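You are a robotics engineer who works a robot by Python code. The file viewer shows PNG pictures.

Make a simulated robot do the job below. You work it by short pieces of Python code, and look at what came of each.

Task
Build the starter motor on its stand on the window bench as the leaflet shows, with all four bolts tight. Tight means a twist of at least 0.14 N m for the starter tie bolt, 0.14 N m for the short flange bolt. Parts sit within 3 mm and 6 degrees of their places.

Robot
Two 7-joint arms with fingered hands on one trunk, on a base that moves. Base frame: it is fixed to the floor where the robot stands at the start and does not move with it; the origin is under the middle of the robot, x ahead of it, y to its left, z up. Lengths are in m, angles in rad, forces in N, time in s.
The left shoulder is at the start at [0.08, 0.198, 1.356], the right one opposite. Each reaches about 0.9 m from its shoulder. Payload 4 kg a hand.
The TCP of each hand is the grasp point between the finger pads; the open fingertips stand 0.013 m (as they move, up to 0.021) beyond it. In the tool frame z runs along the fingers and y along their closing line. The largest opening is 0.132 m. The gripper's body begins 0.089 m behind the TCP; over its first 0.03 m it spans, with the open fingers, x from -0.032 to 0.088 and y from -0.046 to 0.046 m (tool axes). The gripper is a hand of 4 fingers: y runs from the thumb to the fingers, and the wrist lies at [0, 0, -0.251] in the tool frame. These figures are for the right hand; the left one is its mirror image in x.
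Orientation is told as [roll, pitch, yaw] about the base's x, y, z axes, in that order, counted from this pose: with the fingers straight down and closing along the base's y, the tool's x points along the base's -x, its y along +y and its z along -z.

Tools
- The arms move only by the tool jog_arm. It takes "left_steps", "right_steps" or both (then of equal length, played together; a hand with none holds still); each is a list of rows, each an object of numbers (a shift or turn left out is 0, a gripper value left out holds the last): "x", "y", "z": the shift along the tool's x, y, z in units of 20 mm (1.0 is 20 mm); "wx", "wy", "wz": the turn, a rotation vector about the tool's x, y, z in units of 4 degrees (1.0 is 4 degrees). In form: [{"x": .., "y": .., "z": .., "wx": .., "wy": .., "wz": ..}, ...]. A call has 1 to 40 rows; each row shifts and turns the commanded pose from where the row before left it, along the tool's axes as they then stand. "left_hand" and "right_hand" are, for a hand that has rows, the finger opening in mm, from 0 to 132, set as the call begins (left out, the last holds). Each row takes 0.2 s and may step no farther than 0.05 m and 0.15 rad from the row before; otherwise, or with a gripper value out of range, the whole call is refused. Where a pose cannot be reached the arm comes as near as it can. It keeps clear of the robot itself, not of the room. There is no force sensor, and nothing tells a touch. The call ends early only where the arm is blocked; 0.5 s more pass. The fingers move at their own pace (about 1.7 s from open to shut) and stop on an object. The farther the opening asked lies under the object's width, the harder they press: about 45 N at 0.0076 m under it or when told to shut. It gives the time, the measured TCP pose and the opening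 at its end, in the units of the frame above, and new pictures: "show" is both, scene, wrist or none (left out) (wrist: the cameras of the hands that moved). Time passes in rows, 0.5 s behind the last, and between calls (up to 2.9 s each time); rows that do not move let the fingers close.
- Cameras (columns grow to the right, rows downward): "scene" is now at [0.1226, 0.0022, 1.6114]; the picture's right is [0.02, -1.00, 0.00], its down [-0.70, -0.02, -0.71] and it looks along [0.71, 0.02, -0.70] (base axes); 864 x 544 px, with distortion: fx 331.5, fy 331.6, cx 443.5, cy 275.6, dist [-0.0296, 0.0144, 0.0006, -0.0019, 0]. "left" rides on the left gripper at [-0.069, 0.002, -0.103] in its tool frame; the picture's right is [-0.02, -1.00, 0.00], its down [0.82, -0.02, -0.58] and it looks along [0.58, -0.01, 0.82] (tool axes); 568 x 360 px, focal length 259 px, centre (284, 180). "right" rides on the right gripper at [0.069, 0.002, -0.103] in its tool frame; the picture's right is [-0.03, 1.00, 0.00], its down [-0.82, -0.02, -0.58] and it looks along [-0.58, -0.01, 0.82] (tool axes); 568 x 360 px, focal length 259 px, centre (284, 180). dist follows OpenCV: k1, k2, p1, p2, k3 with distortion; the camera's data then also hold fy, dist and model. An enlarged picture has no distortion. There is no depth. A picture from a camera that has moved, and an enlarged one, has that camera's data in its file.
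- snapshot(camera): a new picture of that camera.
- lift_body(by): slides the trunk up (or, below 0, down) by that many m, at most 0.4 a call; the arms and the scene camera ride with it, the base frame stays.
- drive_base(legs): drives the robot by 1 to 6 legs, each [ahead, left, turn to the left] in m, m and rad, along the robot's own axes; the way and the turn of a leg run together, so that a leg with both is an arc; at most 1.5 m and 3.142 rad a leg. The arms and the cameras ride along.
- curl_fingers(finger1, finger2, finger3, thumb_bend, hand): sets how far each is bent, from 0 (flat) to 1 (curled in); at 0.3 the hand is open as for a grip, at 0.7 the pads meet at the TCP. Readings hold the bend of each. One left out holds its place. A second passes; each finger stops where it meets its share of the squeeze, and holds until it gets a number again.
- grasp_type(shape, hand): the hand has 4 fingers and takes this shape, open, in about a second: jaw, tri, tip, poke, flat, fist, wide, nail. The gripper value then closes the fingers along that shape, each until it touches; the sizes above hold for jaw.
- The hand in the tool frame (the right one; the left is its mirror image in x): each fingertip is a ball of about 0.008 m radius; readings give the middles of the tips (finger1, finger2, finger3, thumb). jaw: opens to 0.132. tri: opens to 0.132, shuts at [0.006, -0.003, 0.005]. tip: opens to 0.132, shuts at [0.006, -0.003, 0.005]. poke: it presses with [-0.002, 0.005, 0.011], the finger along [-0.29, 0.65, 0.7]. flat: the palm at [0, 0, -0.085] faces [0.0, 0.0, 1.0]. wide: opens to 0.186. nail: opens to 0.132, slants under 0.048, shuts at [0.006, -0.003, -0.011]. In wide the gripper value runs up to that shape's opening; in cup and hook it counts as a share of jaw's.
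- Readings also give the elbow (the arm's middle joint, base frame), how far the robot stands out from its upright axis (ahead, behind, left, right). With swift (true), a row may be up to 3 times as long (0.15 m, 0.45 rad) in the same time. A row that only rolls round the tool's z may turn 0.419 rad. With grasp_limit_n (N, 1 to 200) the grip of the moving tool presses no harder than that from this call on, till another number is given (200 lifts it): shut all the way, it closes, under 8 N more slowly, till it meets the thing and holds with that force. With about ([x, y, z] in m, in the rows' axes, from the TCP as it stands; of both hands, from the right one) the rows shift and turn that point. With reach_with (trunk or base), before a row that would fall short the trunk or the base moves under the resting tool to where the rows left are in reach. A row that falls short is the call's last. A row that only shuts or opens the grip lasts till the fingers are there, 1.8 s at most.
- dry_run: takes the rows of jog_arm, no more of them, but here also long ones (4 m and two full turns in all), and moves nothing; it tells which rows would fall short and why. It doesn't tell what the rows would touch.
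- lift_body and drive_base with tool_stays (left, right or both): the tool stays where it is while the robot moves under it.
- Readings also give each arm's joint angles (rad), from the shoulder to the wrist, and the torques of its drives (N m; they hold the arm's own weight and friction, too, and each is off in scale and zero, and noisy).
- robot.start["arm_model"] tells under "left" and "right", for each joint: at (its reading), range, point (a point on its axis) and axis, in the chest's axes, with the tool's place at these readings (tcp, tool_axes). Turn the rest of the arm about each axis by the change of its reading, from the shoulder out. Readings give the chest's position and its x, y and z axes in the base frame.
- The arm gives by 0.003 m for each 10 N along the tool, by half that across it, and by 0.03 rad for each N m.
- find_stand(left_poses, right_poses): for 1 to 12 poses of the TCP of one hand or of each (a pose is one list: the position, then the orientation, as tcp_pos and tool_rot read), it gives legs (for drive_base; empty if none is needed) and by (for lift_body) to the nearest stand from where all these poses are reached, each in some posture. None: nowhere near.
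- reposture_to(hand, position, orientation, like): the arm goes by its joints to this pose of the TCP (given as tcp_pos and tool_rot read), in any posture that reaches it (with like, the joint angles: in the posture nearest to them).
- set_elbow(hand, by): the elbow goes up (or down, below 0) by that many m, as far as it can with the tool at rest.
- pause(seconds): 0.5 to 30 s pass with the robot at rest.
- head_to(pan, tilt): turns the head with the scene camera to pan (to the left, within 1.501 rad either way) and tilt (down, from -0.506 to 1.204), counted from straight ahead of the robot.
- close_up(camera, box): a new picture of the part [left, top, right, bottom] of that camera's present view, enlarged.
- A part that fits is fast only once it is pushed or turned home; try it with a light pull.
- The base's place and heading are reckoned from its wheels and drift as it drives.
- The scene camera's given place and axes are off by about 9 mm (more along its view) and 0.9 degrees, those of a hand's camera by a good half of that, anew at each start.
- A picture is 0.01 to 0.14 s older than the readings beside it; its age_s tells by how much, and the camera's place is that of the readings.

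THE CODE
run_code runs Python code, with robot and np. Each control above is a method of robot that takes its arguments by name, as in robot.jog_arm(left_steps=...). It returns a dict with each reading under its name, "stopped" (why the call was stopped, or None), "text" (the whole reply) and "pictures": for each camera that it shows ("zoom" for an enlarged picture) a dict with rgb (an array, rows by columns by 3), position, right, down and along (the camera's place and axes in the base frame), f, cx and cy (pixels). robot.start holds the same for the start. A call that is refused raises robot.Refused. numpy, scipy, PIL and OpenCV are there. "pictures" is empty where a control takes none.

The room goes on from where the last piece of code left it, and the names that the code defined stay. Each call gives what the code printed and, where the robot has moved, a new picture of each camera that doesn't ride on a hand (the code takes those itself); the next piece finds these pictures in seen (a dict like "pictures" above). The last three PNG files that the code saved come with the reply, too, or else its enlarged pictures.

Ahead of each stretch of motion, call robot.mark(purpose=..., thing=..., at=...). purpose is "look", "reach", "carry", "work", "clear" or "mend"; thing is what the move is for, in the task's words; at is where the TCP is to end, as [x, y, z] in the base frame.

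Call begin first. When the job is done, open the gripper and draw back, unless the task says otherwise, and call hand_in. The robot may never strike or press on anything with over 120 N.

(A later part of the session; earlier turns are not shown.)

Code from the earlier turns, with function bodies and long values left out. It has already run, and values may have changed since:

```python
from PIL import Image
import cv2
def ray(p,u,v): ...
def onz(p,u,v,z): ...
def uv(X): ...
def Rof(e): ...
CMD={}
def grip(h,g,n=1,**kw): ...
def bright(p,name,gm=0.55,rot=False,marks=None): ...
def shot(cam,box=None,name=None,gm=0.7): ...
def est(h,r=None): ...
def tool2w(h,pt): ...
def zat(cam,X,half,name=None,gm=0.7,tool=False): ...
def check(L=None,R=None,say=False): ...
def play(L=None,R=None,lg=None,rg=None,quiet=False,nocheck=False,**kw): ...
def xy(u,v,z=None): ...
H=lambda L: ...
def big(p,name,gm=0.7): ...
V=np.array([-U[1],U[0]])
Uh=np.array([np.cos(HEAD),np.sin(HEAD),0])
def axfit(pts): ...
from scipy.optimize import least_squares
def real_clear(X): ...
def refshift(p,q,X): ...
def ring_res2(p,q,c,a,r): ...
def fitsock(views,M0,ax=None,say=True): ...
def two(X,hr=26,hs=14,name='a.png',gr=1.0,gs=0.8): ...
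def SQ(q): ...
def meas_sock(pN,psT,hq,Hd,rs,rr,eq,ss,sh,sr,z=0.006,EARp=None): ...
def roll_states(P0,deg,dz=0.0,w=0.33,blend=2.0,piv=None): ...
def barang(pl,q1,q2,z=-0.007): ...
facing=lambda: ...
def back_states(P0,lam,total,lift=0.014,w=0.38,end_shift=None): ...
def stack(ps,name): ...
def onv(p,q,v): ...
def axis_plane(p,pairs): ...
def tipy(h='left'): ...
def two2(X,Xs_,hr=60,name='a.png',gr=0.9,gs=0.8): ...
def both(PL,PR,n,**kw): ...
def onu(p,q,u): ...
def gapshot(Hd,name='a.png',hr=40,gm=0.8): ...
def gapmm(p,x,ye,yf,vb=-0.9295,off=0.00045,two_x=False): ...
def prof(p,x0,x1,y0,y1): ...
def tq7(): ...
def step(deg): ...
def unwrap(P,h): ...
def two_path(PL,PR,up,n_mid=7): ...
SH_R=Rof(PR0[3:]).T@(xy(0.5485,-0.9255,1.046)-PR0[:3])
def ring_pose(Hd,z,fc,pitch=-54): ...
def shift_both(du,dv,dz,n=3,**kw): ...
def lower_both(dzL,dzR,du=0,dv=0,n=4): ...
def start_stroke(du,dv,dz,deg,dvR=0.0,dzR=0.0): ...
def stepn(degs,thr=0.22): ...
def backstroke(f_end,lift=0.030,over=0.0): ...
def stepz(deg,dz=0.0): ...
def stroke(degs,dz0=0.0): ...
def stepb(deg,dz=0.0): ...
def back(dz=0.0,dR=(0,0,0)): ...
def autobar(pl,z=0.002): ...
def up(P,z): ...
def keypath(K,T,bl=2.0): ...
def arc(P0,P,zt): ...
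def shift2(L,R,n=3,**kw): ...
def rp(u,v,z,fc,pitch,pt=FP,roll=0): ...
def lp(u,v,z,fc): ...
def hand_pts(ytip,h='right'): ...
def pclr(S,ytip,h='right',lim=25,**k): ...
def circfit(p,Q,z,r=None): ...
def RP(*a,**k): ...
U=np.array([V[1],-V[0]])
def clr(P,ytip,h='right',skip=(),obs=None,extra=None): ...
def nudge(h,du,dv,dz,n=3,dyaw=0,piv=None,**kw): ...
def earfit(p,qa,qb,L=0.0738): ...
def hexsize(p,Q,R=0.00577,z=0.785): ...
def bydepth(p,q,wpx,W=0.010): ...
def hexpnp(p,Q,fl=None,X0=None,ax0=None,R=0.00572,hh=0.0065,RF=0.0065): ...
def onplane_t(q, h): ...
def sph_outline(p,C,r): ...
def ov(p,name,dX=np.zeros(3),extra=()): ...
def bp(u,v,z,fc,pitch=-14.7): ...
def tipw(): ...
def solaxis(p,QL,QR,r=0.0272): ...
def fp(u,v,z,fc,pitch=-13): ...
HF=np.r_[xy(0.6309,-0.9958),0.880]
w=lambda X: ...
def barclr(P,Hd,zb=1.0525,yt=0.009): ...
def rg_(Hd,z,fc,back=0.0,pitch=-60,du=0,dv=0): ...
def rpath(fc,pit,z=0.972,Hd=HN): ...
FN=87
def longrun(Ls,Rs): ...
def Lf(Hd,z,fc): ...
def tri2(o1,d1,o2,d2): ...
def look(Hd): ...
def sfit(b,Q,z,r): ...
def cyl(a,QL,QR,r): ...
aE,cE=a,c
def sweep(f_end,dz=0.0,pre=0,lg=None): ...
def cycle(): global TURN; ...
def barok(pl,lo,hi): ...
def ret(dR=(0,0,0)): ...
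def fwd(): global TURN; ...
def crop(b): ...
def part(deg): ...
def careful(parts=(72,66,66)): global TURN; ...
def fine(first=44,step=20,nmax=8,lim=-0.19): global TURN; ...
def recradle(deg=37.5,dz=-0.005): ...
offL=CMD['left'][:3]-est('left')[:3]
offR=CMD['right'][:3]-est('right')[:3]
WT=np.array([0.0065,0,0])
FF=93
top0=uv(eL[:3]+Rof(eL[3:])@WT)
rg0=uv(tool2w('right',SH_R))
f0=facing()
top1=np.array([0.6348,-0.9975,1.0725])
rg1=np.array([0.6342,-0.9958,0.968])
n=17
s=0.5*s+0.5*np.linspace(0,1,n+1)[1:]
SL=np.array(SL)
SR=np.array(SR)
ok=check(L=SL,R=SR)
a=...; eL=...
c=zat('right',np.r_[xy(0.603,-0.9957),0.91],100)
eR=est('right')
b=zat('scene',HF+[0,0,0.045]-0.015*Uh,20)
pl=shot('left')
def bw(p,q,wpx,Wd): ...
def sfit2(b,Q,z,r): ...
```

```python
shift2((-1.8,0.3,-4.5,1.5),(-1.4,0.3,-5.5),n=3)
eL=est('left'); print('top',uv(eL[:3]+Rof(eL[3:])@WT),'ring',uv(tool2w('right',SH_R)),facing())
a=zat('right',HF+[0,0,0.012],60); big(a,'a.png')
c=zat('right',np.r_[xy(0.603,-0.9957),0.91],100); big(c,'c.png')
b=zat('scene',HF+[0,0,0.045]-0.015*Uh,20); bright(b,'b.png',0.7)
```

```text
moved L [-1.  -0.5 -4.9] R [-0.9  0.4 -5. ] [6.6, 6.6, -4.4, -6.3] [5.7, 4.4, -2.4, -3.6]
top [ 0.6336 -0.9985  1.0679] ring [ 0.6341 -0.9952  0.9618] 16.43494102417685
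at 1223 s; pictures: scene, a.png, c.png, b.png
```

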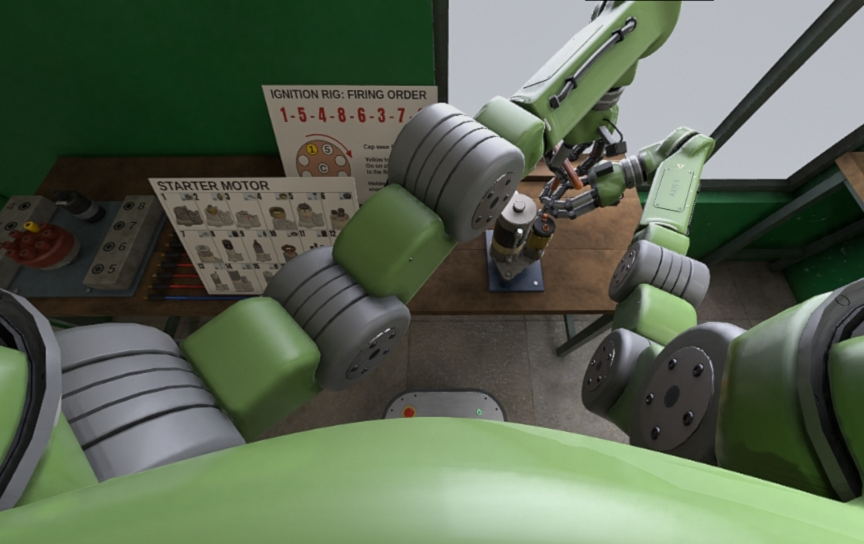

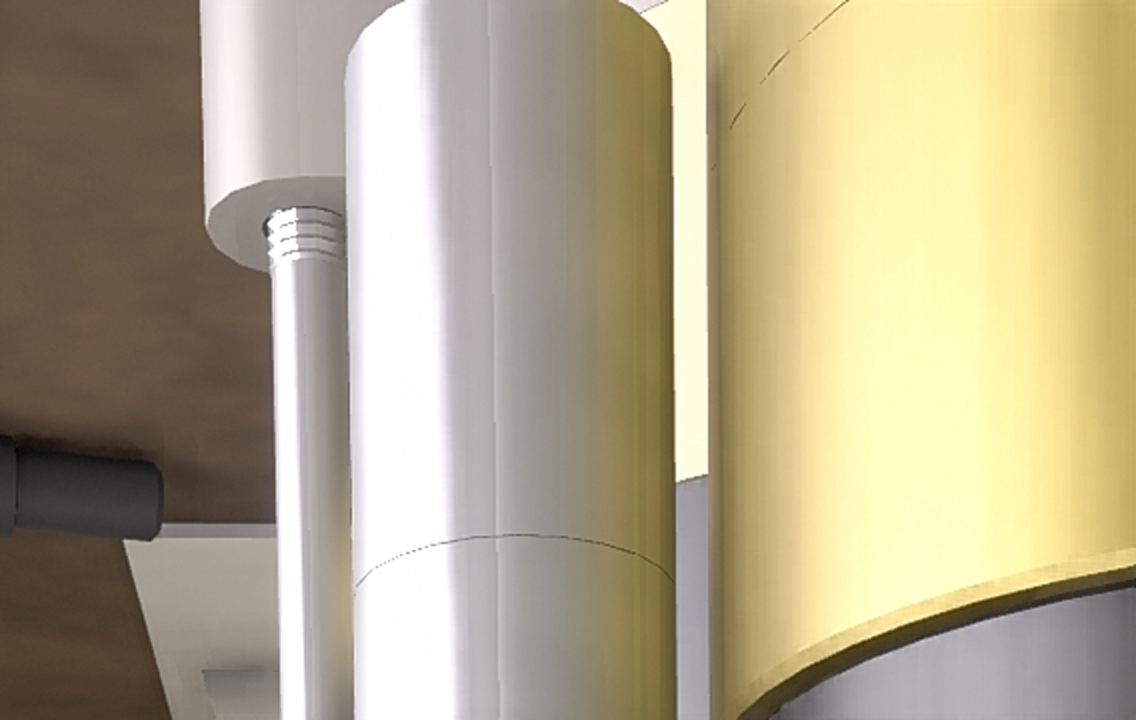

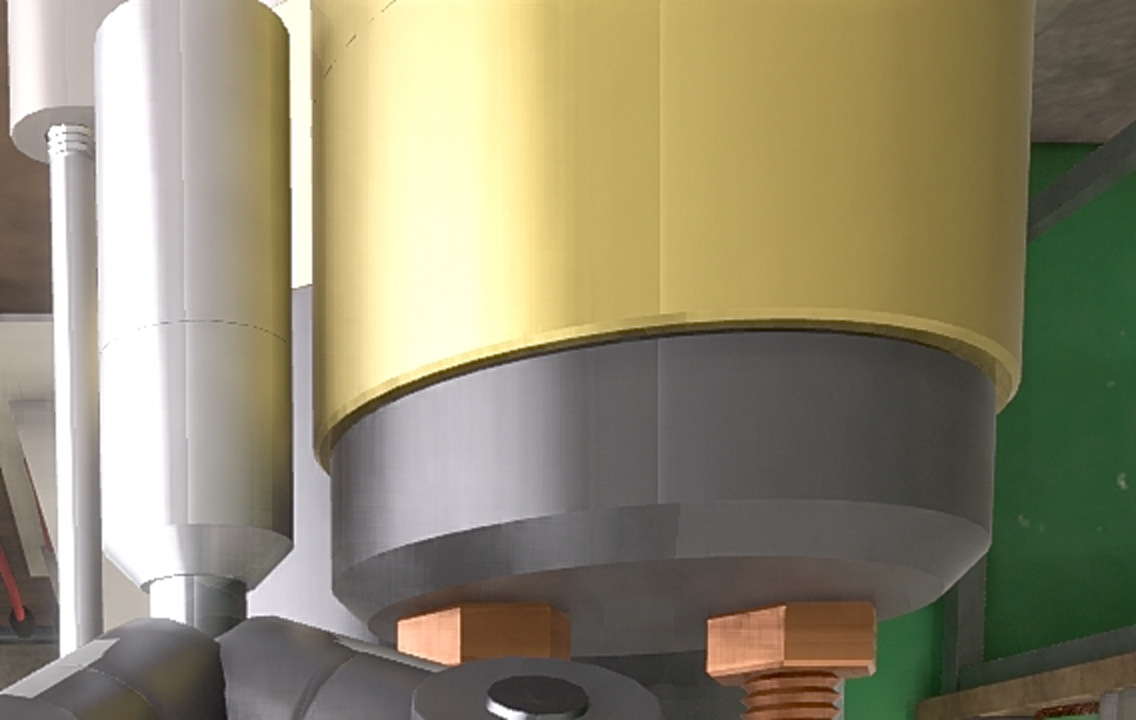

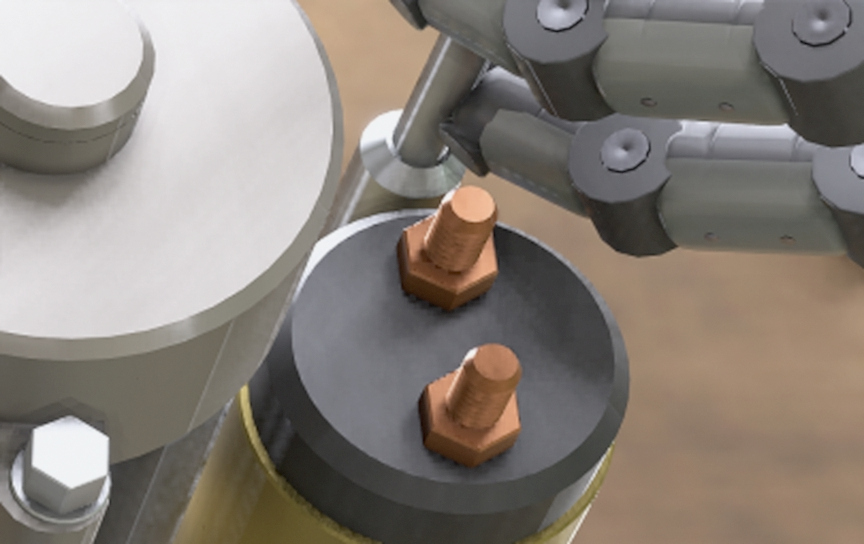

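```python
print('seam',bw(a,(516,592),322,0.0156))
robot.mark(purpose='work',thing='socket wrench onto the short flange bolt',at=[float(x) for x in CMD['left'][:3]-[0,0,0.011]])
lower_both(10.5,0.5)
eL=est('left'); print('top',uv(eL[:3]+Rof(eL[3:])@WT),'ring',uv(tool2w('right',SH_R)),facing())
a=zat('right',HF+[0,0,0.012],60); big(a,'a.png')
b=zat('scene',HF+[0,0,0.045]-0.015*Uh,20); bright(b,'b.png',0.7); pl=shot('left'); big(pl,'c.png')
```

```text
seam [ 0.6337 -0.9959  0.9116]
[ 0.6273 -1.0005  1.0563] [ 0.6328 -1.0019  0.9581] [9.2, 9.5, -9.4, -9.2] [5.7, 5.4, -2.4, -3.6]
top [ 0.6335 -0.9986  1.0563] ring [ 0.6327 -0.9956  0.9587] 16.454543406968753
at 1225 s; pictures: scene, a.png, b.png, c.png
```

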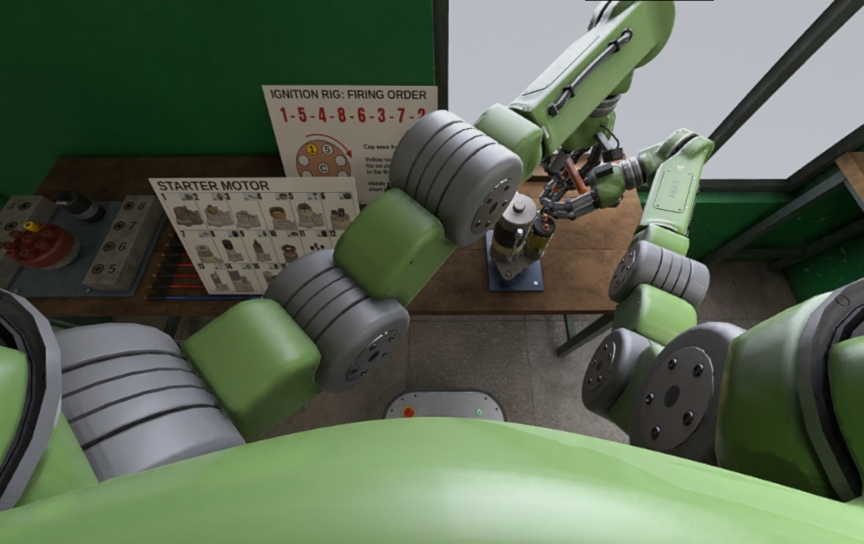

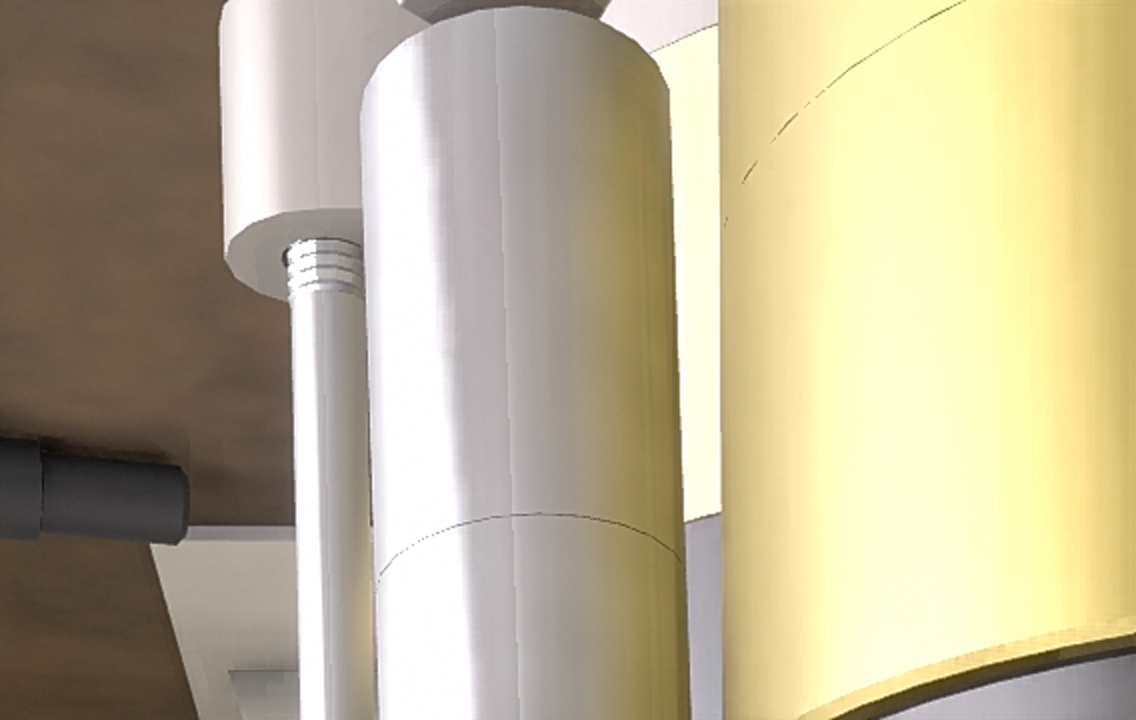

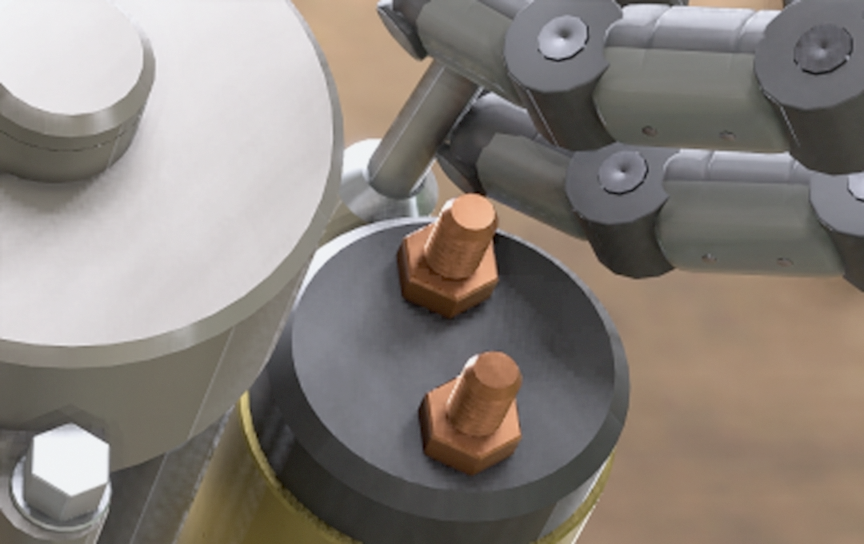

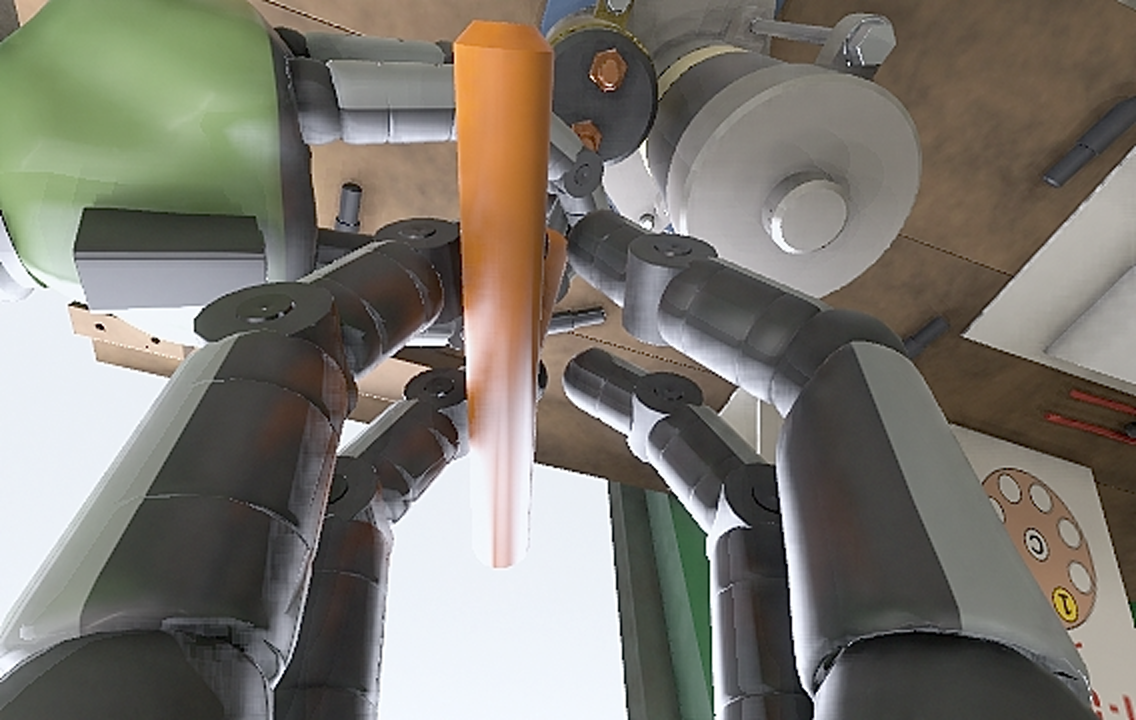

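```python
print('seam',bw(a,(531,574),306,0.0156),'mouth',bw(a,(515,92),309,0.0156))
z1=shot('right',[254,0,314,38]); big(z1,'a.png')
pl=shot('left'); barang(pl,(503,48),(500,556),z=-0.013)
print(uv(z1['position']),[uv(onz(z1,*H([q])[0],0.880)) for q in ((568,0),(568,50))])
```

```text
seam [ 0.6325 -0.9894  0.9054] mouth [ 0.6329 -0.9884  0.8816]
bar centre [  5.3  11.9 -13. ] len 122.1 angle about tool z 3.1
[ 0.6382 -1.1191  0.9512] [array([ 0.6323, -0.9933,  0.88  ]), array([ 0.6322, -0.9913,  0.88  ])]
at 1225 s; pictures: a.png
```

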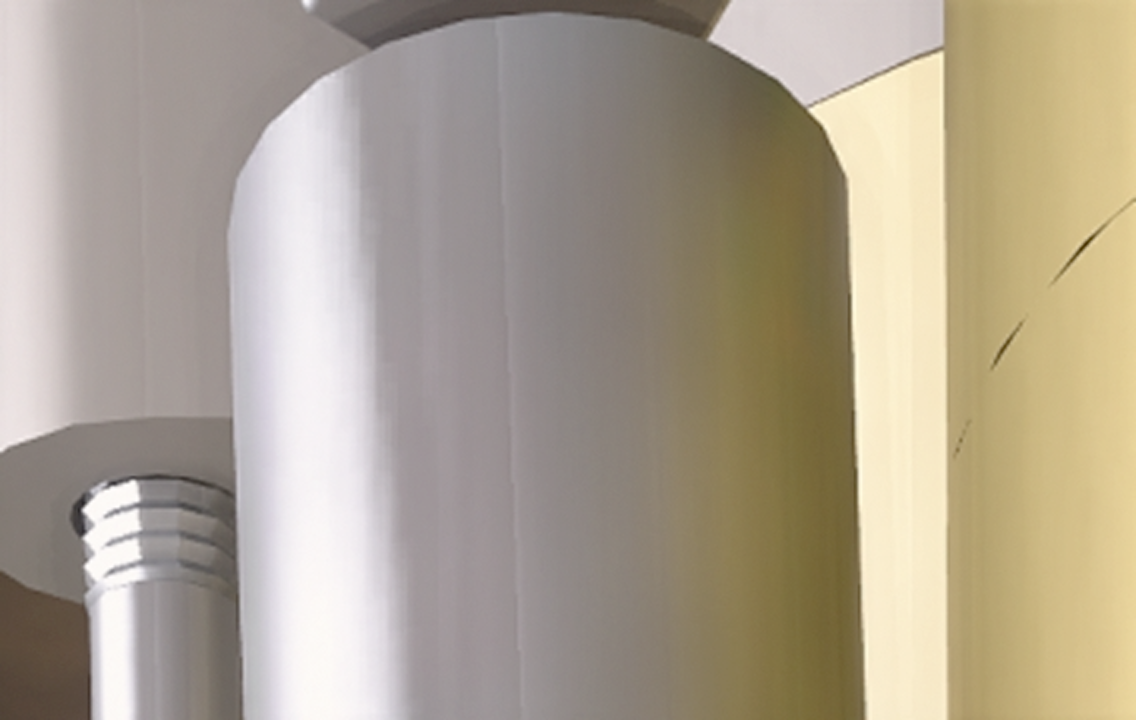

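```python
robot.mark(purpose='mend',thing='socket wrench onto the short flange bolt',at=[float(x) for x in CMD['left'][:3]+[0,0,0.011]])
nudge('left',0,0.8,10.5,n=4)
def farlook():
    eL=est('left'); print('top',uv(eL[:3]+Rof(eL[3:])@WT),'ring',uv(tool2w('right',SH_R)),round(facing(),1),tipy(),tipy('right'))
    a=zat('right',HF+[0,0,0.012],60); big(a,'a.png')
    b=zat('scene',HF+[0,0,0.045]-0.015*Uh,20); bright(b,'b.png',0.7); pl=shot('left'); big(pl,'c.png'); return a,b,pl
a,b,pl=farlook()
```

```text
moved [-0.2  1.  10.6] off [ 0.2 -3.  -2.  -1.6  2.9 -7.7] [9.2, 10.4, -9.4, -9.2]
top [ 0.6333 -0.9977  1.067 ] ring [ 0.6325 -0.9953  0.9586] 16.5 [9.2, 10.4, -9.4, -9.2] [5.7, 5.9, -3.7, -3.6]
at 1226 s; pictures: scene, a.png, b.png, c.png
```

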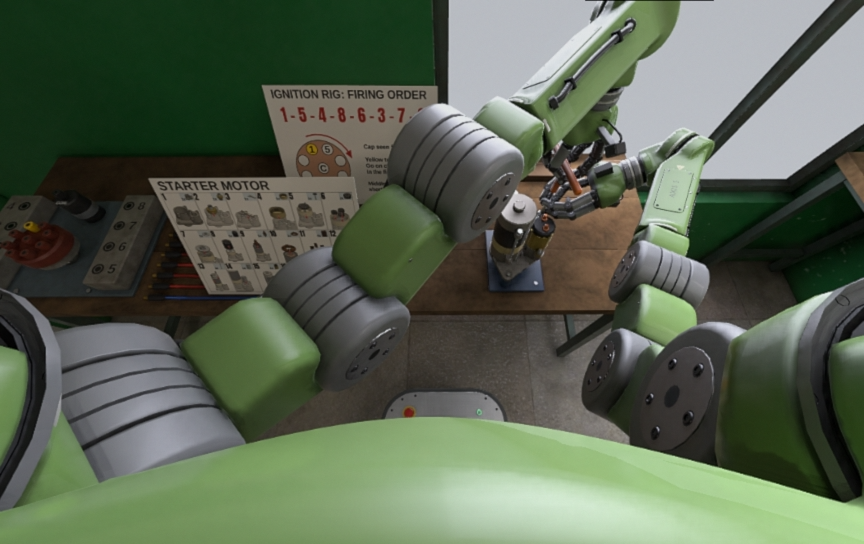

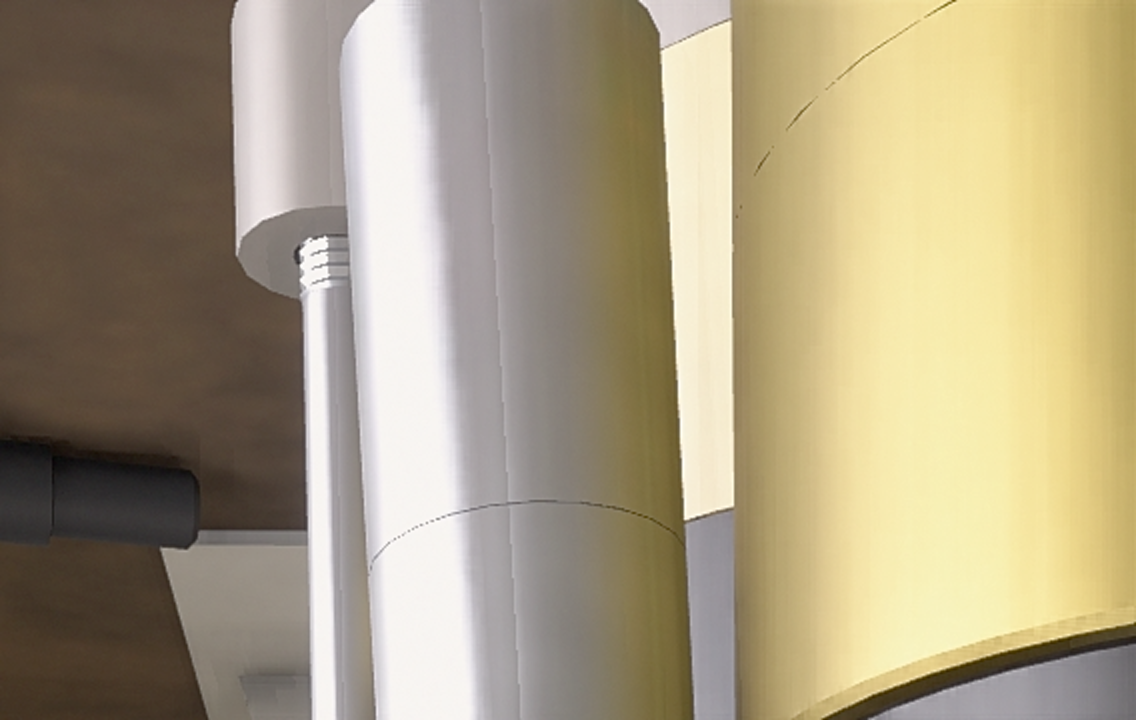

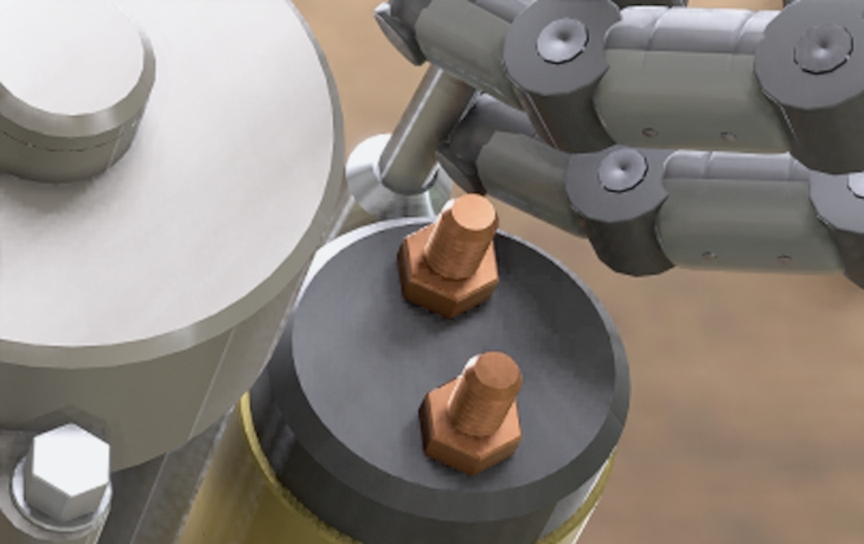

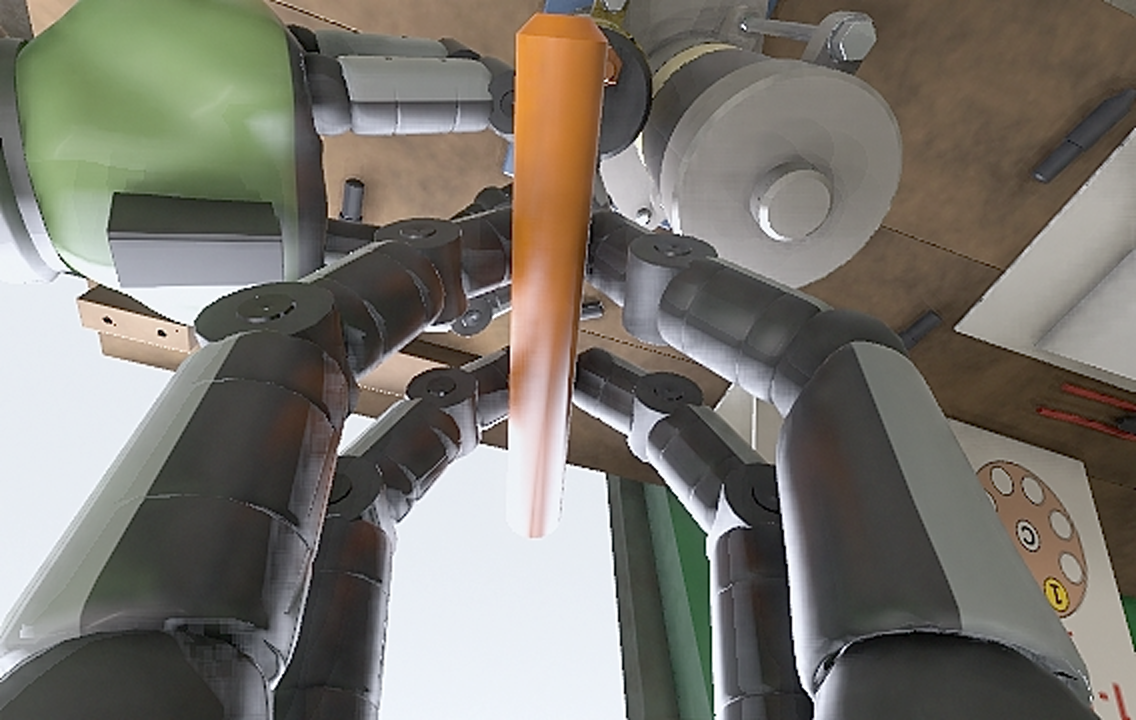

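```python
print('seam',bw(a,(527,562),315,0.0156),'mouth',bw(a,(501,50),319,0.0156)); barang(pl,(561,42),(534,528),z=-0.004)
nudge('left',5.0,2.5,2.5,n=3,dyaw=1.5,piv=np.zeros(3))
a,b,pl=farlook()
```

```text
seam [ 0.6331 -0.9928  0.9059] mouth [ 0.6339 -0.9921  0.8816]
bar centre [ 4.8  3.3 -4. ] len 121.9 angle about tool z 2.7
moved [4.6 2.6 2. ] off [-0.2 -3.  -2.5 -1.   4.6 -1.5] [10.1, 10.8, -9.4, -9.2]
top [ 0.6378 -0.9949  1.069 ] ring [ 0.6331 -0.9946  0.9594] 18.3 [10.1, 10.8, -9.4, -9.2] [5.7, 4.0, -3.4, -3.6]
at 1227 s; pictures: scene, a.png, b.png, c.png
```

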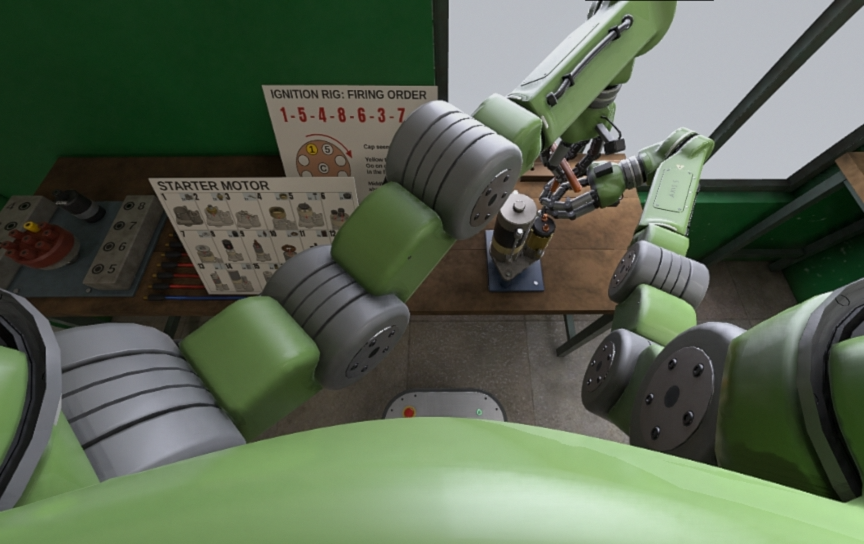

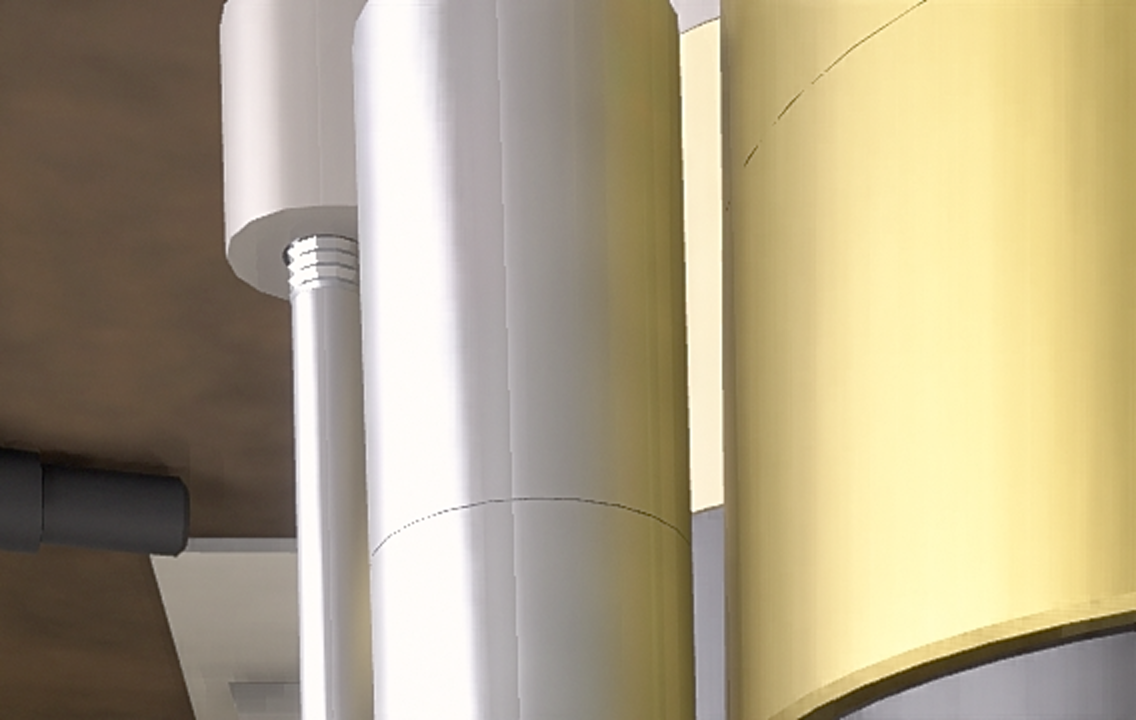

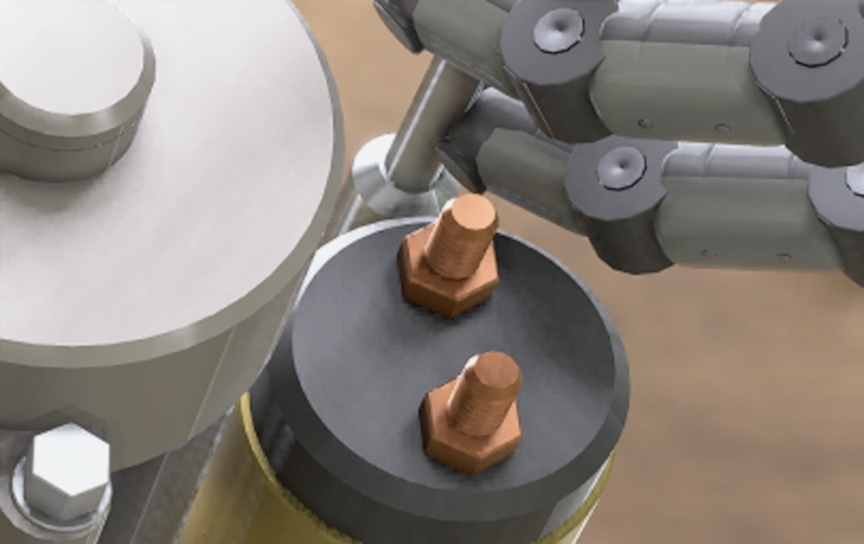

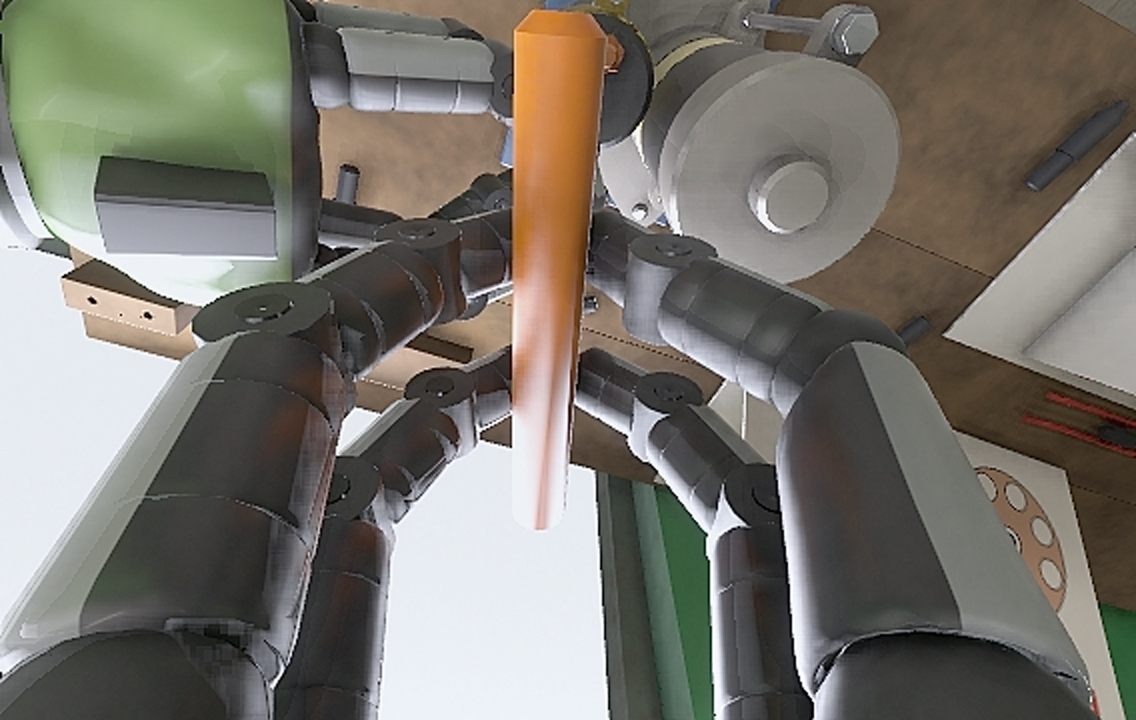

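```python
print('seam',bw(a,(531,552),319,0.0156),'mouth',bw(a,(516,30),325,0.0156)); barang(pl,(560,38),(539,520),z=-0.004)
robot.mark(purpose='work',thing='socket wrench onto the short flange bolt',at=[float(x) for x in CMD['left'][:3]-[0,0,0.008]])
nudge('left',0,0,-4.0,n=3)
a,b,pl=farlook()
```

```text
seam [ 0.633  -0.9939  0.9068] mouth [ 0.6333 -0.994   0.8827]
bar centre [ 2.7  2.6 -4. ] len 118.6 angle about tool z 2.0
moved [ 0.5 -0.3 -2.6] off [ 0.3 -3.2 -1.2  2.   4.  -2.4] [9.3, 7.7, -9.4, -10.5]
top [ 0.6383 -0.9952  1.0663] ring [ 0.6328 -0.9951  0.9585] 18.3 [9.3, 7.7, -9.4, -10.5] [5.7, 4.0, -3.4, -3.6]
at 1229 s; pictures: scene, a.png, b.png, c.png
```

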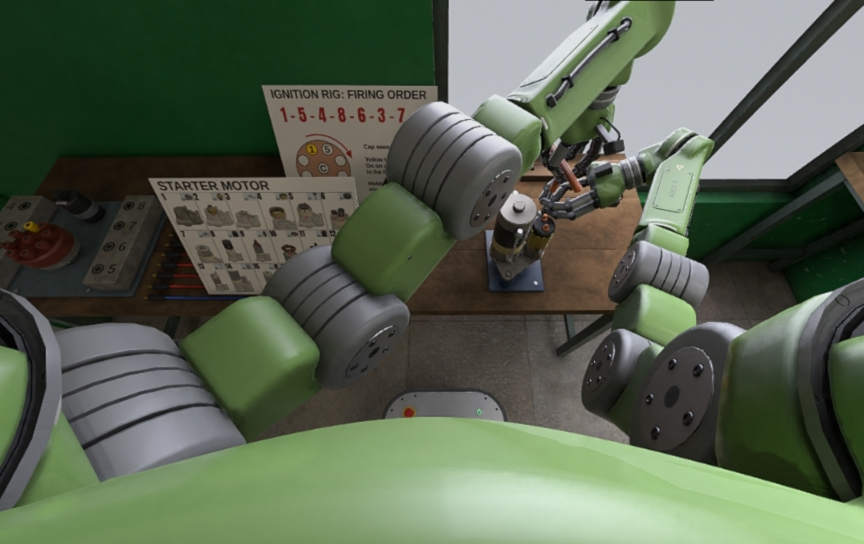

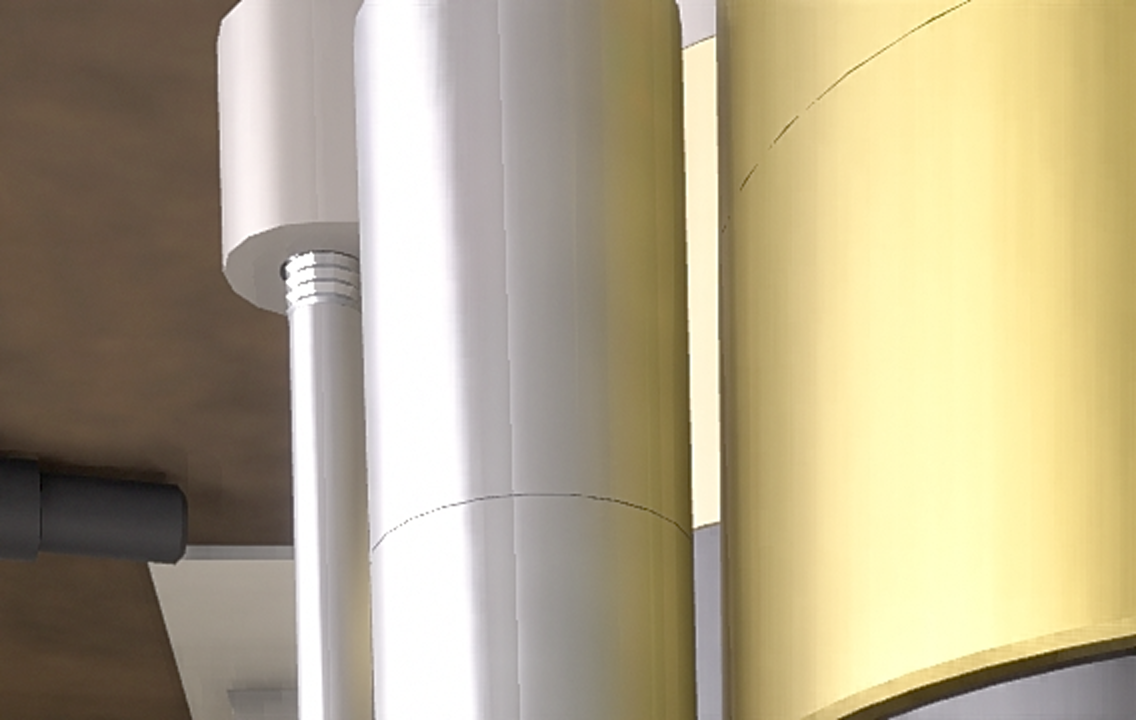

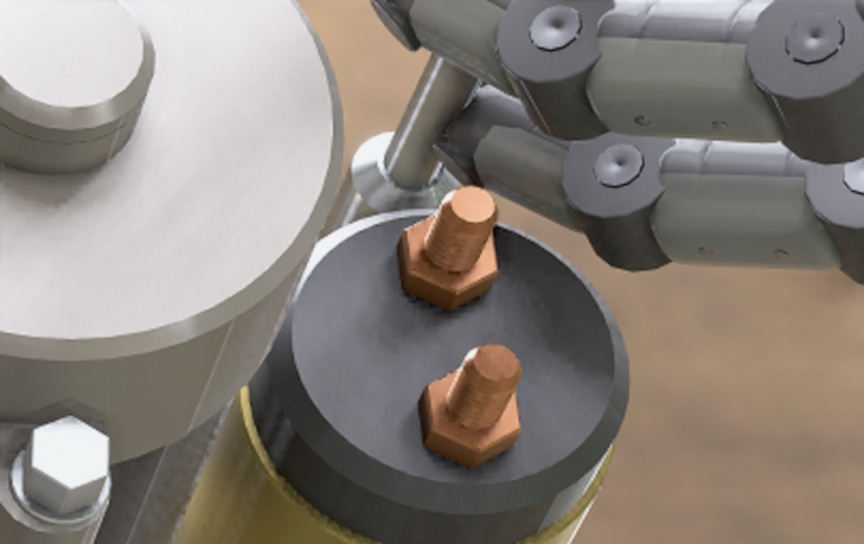

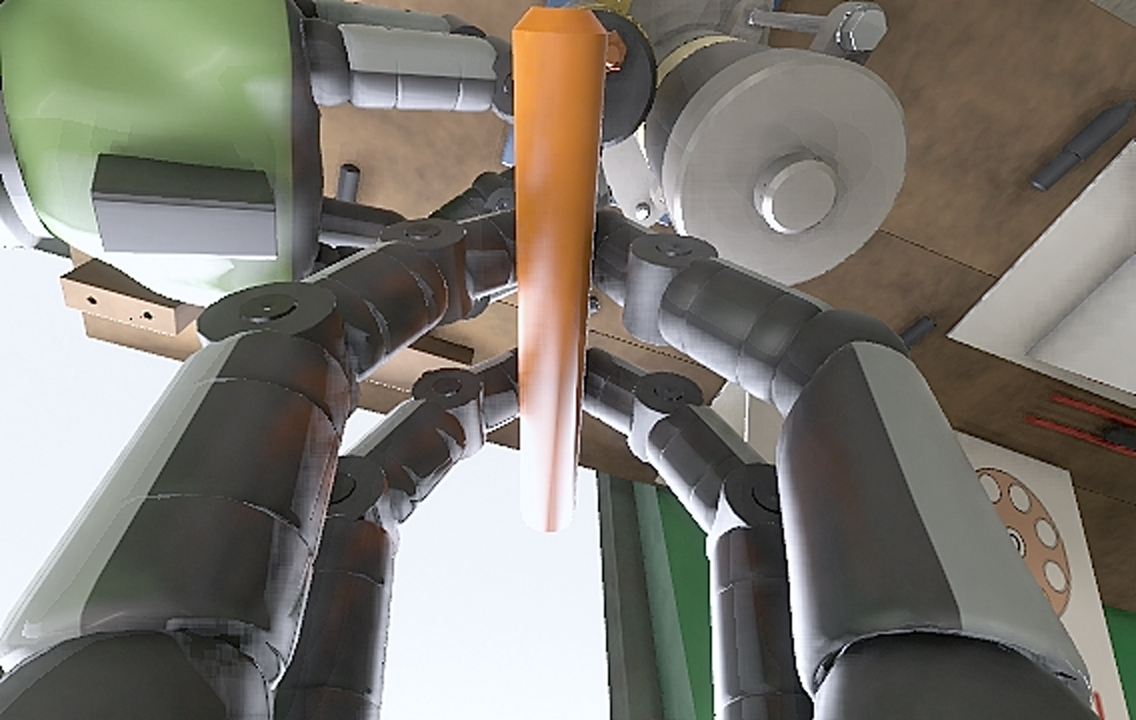

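```python
c=zat('right',np.r_[xy(0.618,-0.9957),0.925],70); big(c,'a.png')
b=zat('scene',HF+[0,0,0.045]-0.015*Uh,20)
Image.fromarray(cv2.resize((255*(b['rgb']/255.)**0.8).astype(np.uint8)[100:540,260:660],None,fx=2.5,fy=2.5,interpolation=cv2.INTER_CUBIC)).save('b.png')
c2=zat('right',np.r_[xy(0.603,-0.9957),0.91],100); big(c2,'c.png')
```

```text
at 1229 s; pictures: a.png, b.png, c.png
```

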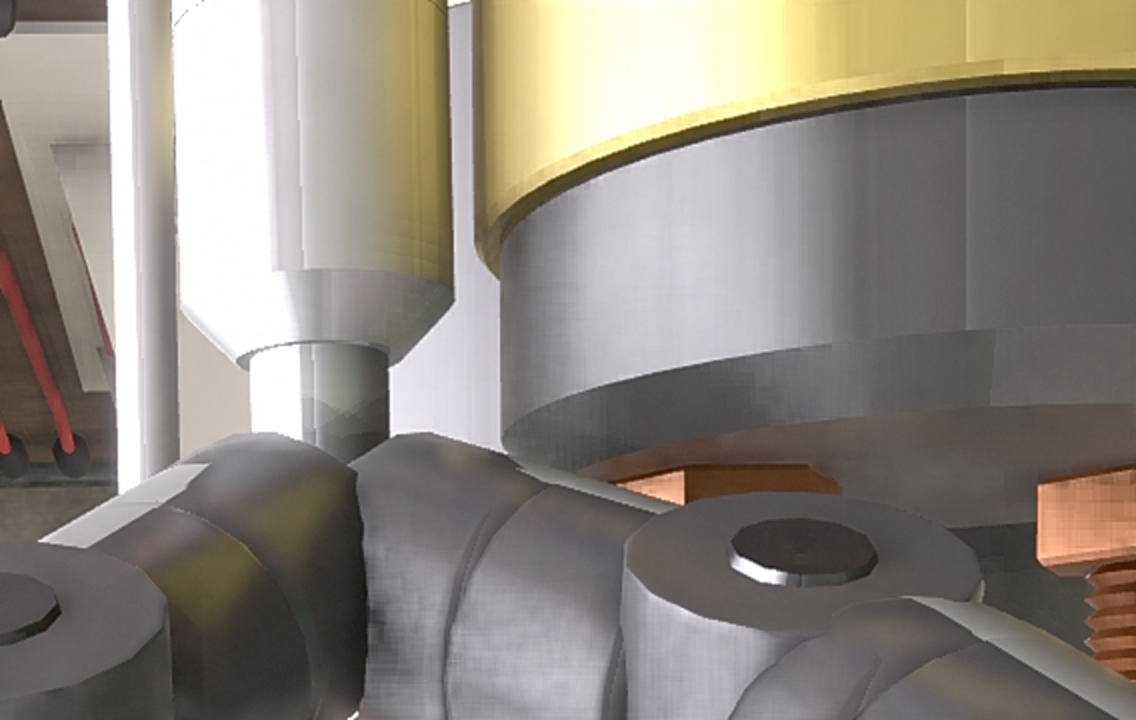

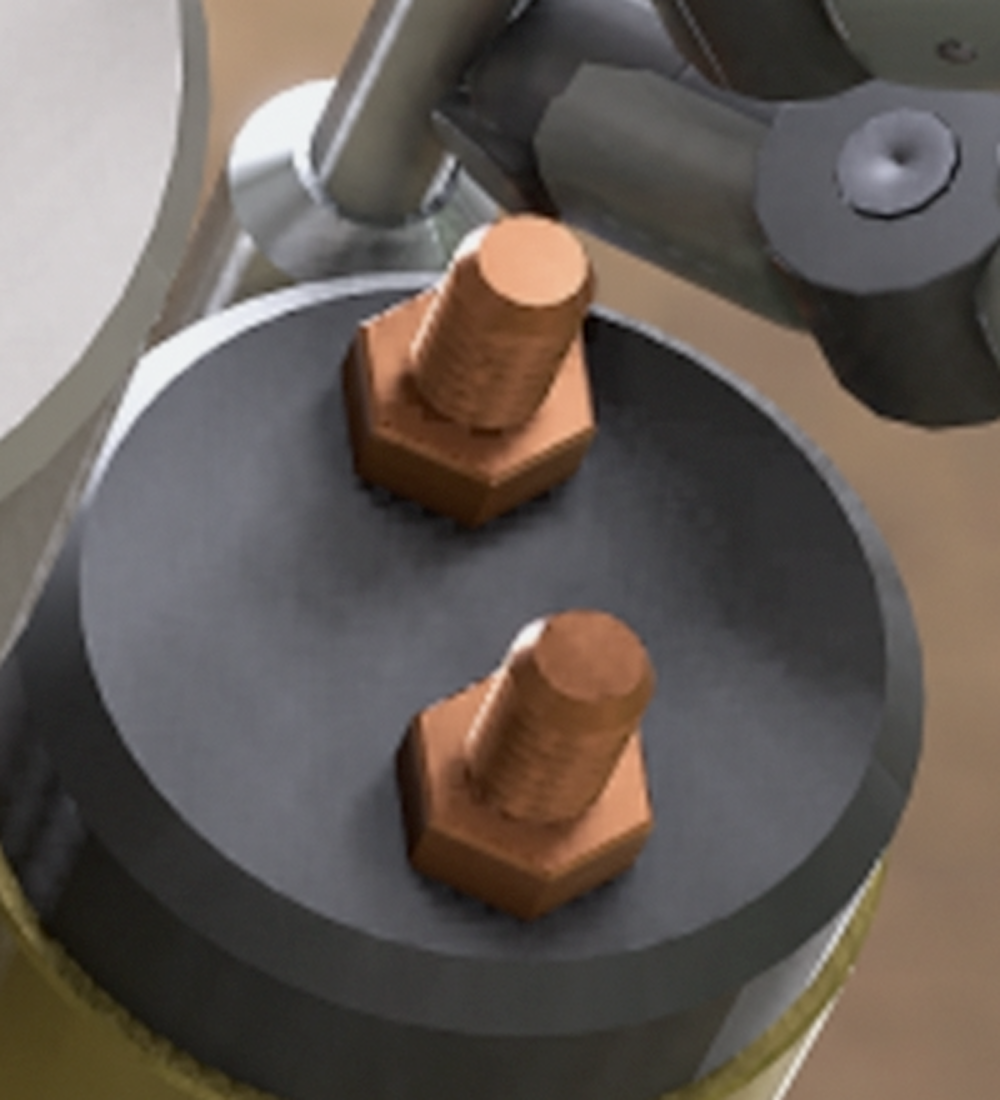

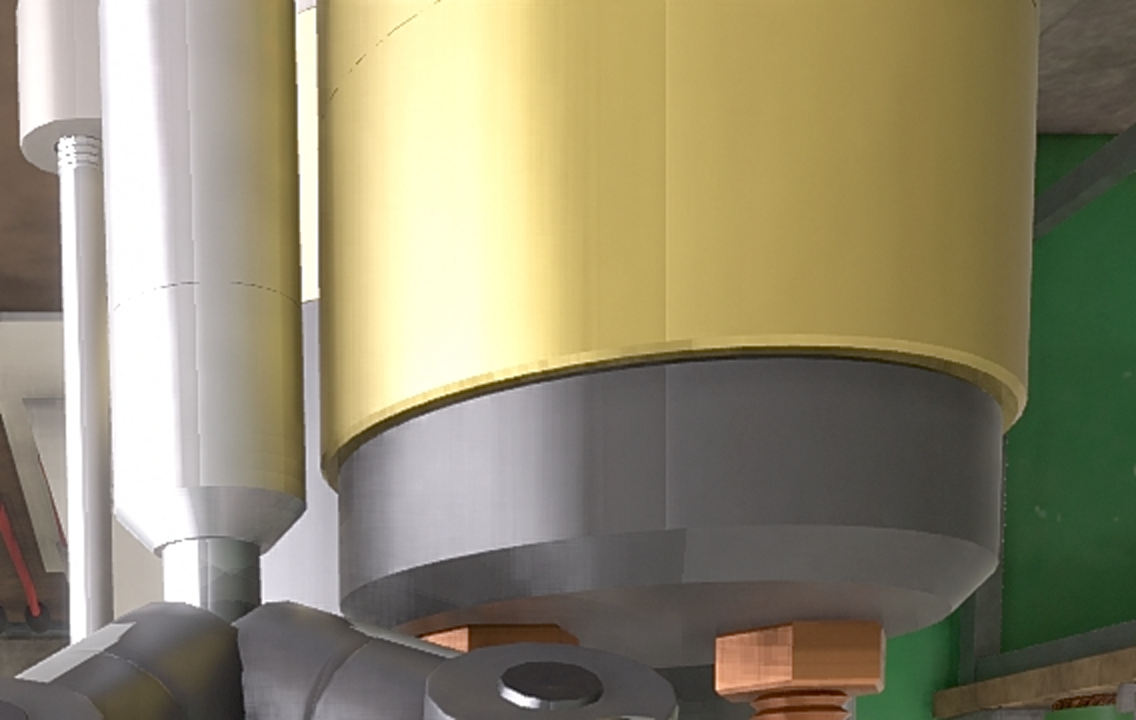

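```python
def onv(p,q,v):
    o,d=ray(p,*H([q])[0]); return uv(o+d*((v-o[:2]@V[:2])/(d[:2]@V[:2])))
print('sol',cyl(c2,[(318,100),(321,420)],[(1036,100),(1029,360)],0.0272))
rim=onv(c,(318,302),-0.9945); print('rim',rim,'cap top',onv(c2,(760,581),-0.9951-0.0222),'chamfer',onv(c,(502,440),-0.9995))
cv_=lambda Q:[((x+0.5)/2.5-0.5+260,(y+0.5)/2.5-0.5+100) for x,y in Q]
capq=cv_([(82,560),(120,445),(250,325),(400,288),(640,335),(800,470),(886,680),(840,830),(700,930),(540,958),(330,915),(170,775)])
for zc in (0.930,0.932):
    for r_ in (0.0222,0.023): print(zc,r_,sfit2(b,capq,zc,r_))
print('terminal bases',[uv(onz(b,*q,0.937)) for q in cv_([(478,385),(530,778)])])
rq=cv_([(229,170),(245,120),(285,88),(245,228),(280,265)])
for dz in (-0.001,0,0.001): print(sfit2(b,rq,rim[2]+dz,0.0078))
```

```text
sol [ 596.  -994.9]
rim [ 0.6325 -0.9945  0.9213] cap top [ 0.596  -1.0173  0.932 ] chamfer [ 0.6226 -0.9995  0.9302]
0.93 0.0222 (array([ 598.9, -994.7,  930. ]), np.float64(0.78))
0.93 0.023 (array([ 599. , -994.8,  930. ]), np.float64(1.36))
0.932 0.0222 (array([ 597.7, -994. ,  932. ]), np.float64(0.71))
0.932 0.023 (array([ 597.7, -994. ,  932. ]), np.float64(1.43))
terminal bases [array([ 0.6101, -0.9938,  0.937 ]), array([ 0.584 , -0.9934,  0.937 ])]
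(array([ 635.1, -994.9,  920.3]), np.float64(0.04))
(array([ 634.4, -994.6,  921.3]), np.float64(0.03))
(array([ 633.7, -994.2,  922.3]), np.float64(0.03))
at 1229 s; pictures: none, as the robot has not moved
```

```python
grip('right',4.6,n=2,quiet=True)
a,b,pl=farlook()
```

```text
top [ 0.638  -0.9949  1.066 ] ring [ 0.6328 -0.9955  0.959 ] 18.3 [9.3, 8.8, -10.2, -8.9] [11.1, 10.0, -9.6, -10.5]
at 1230 s; pictures: scene, a.png, b.png, c.png
```

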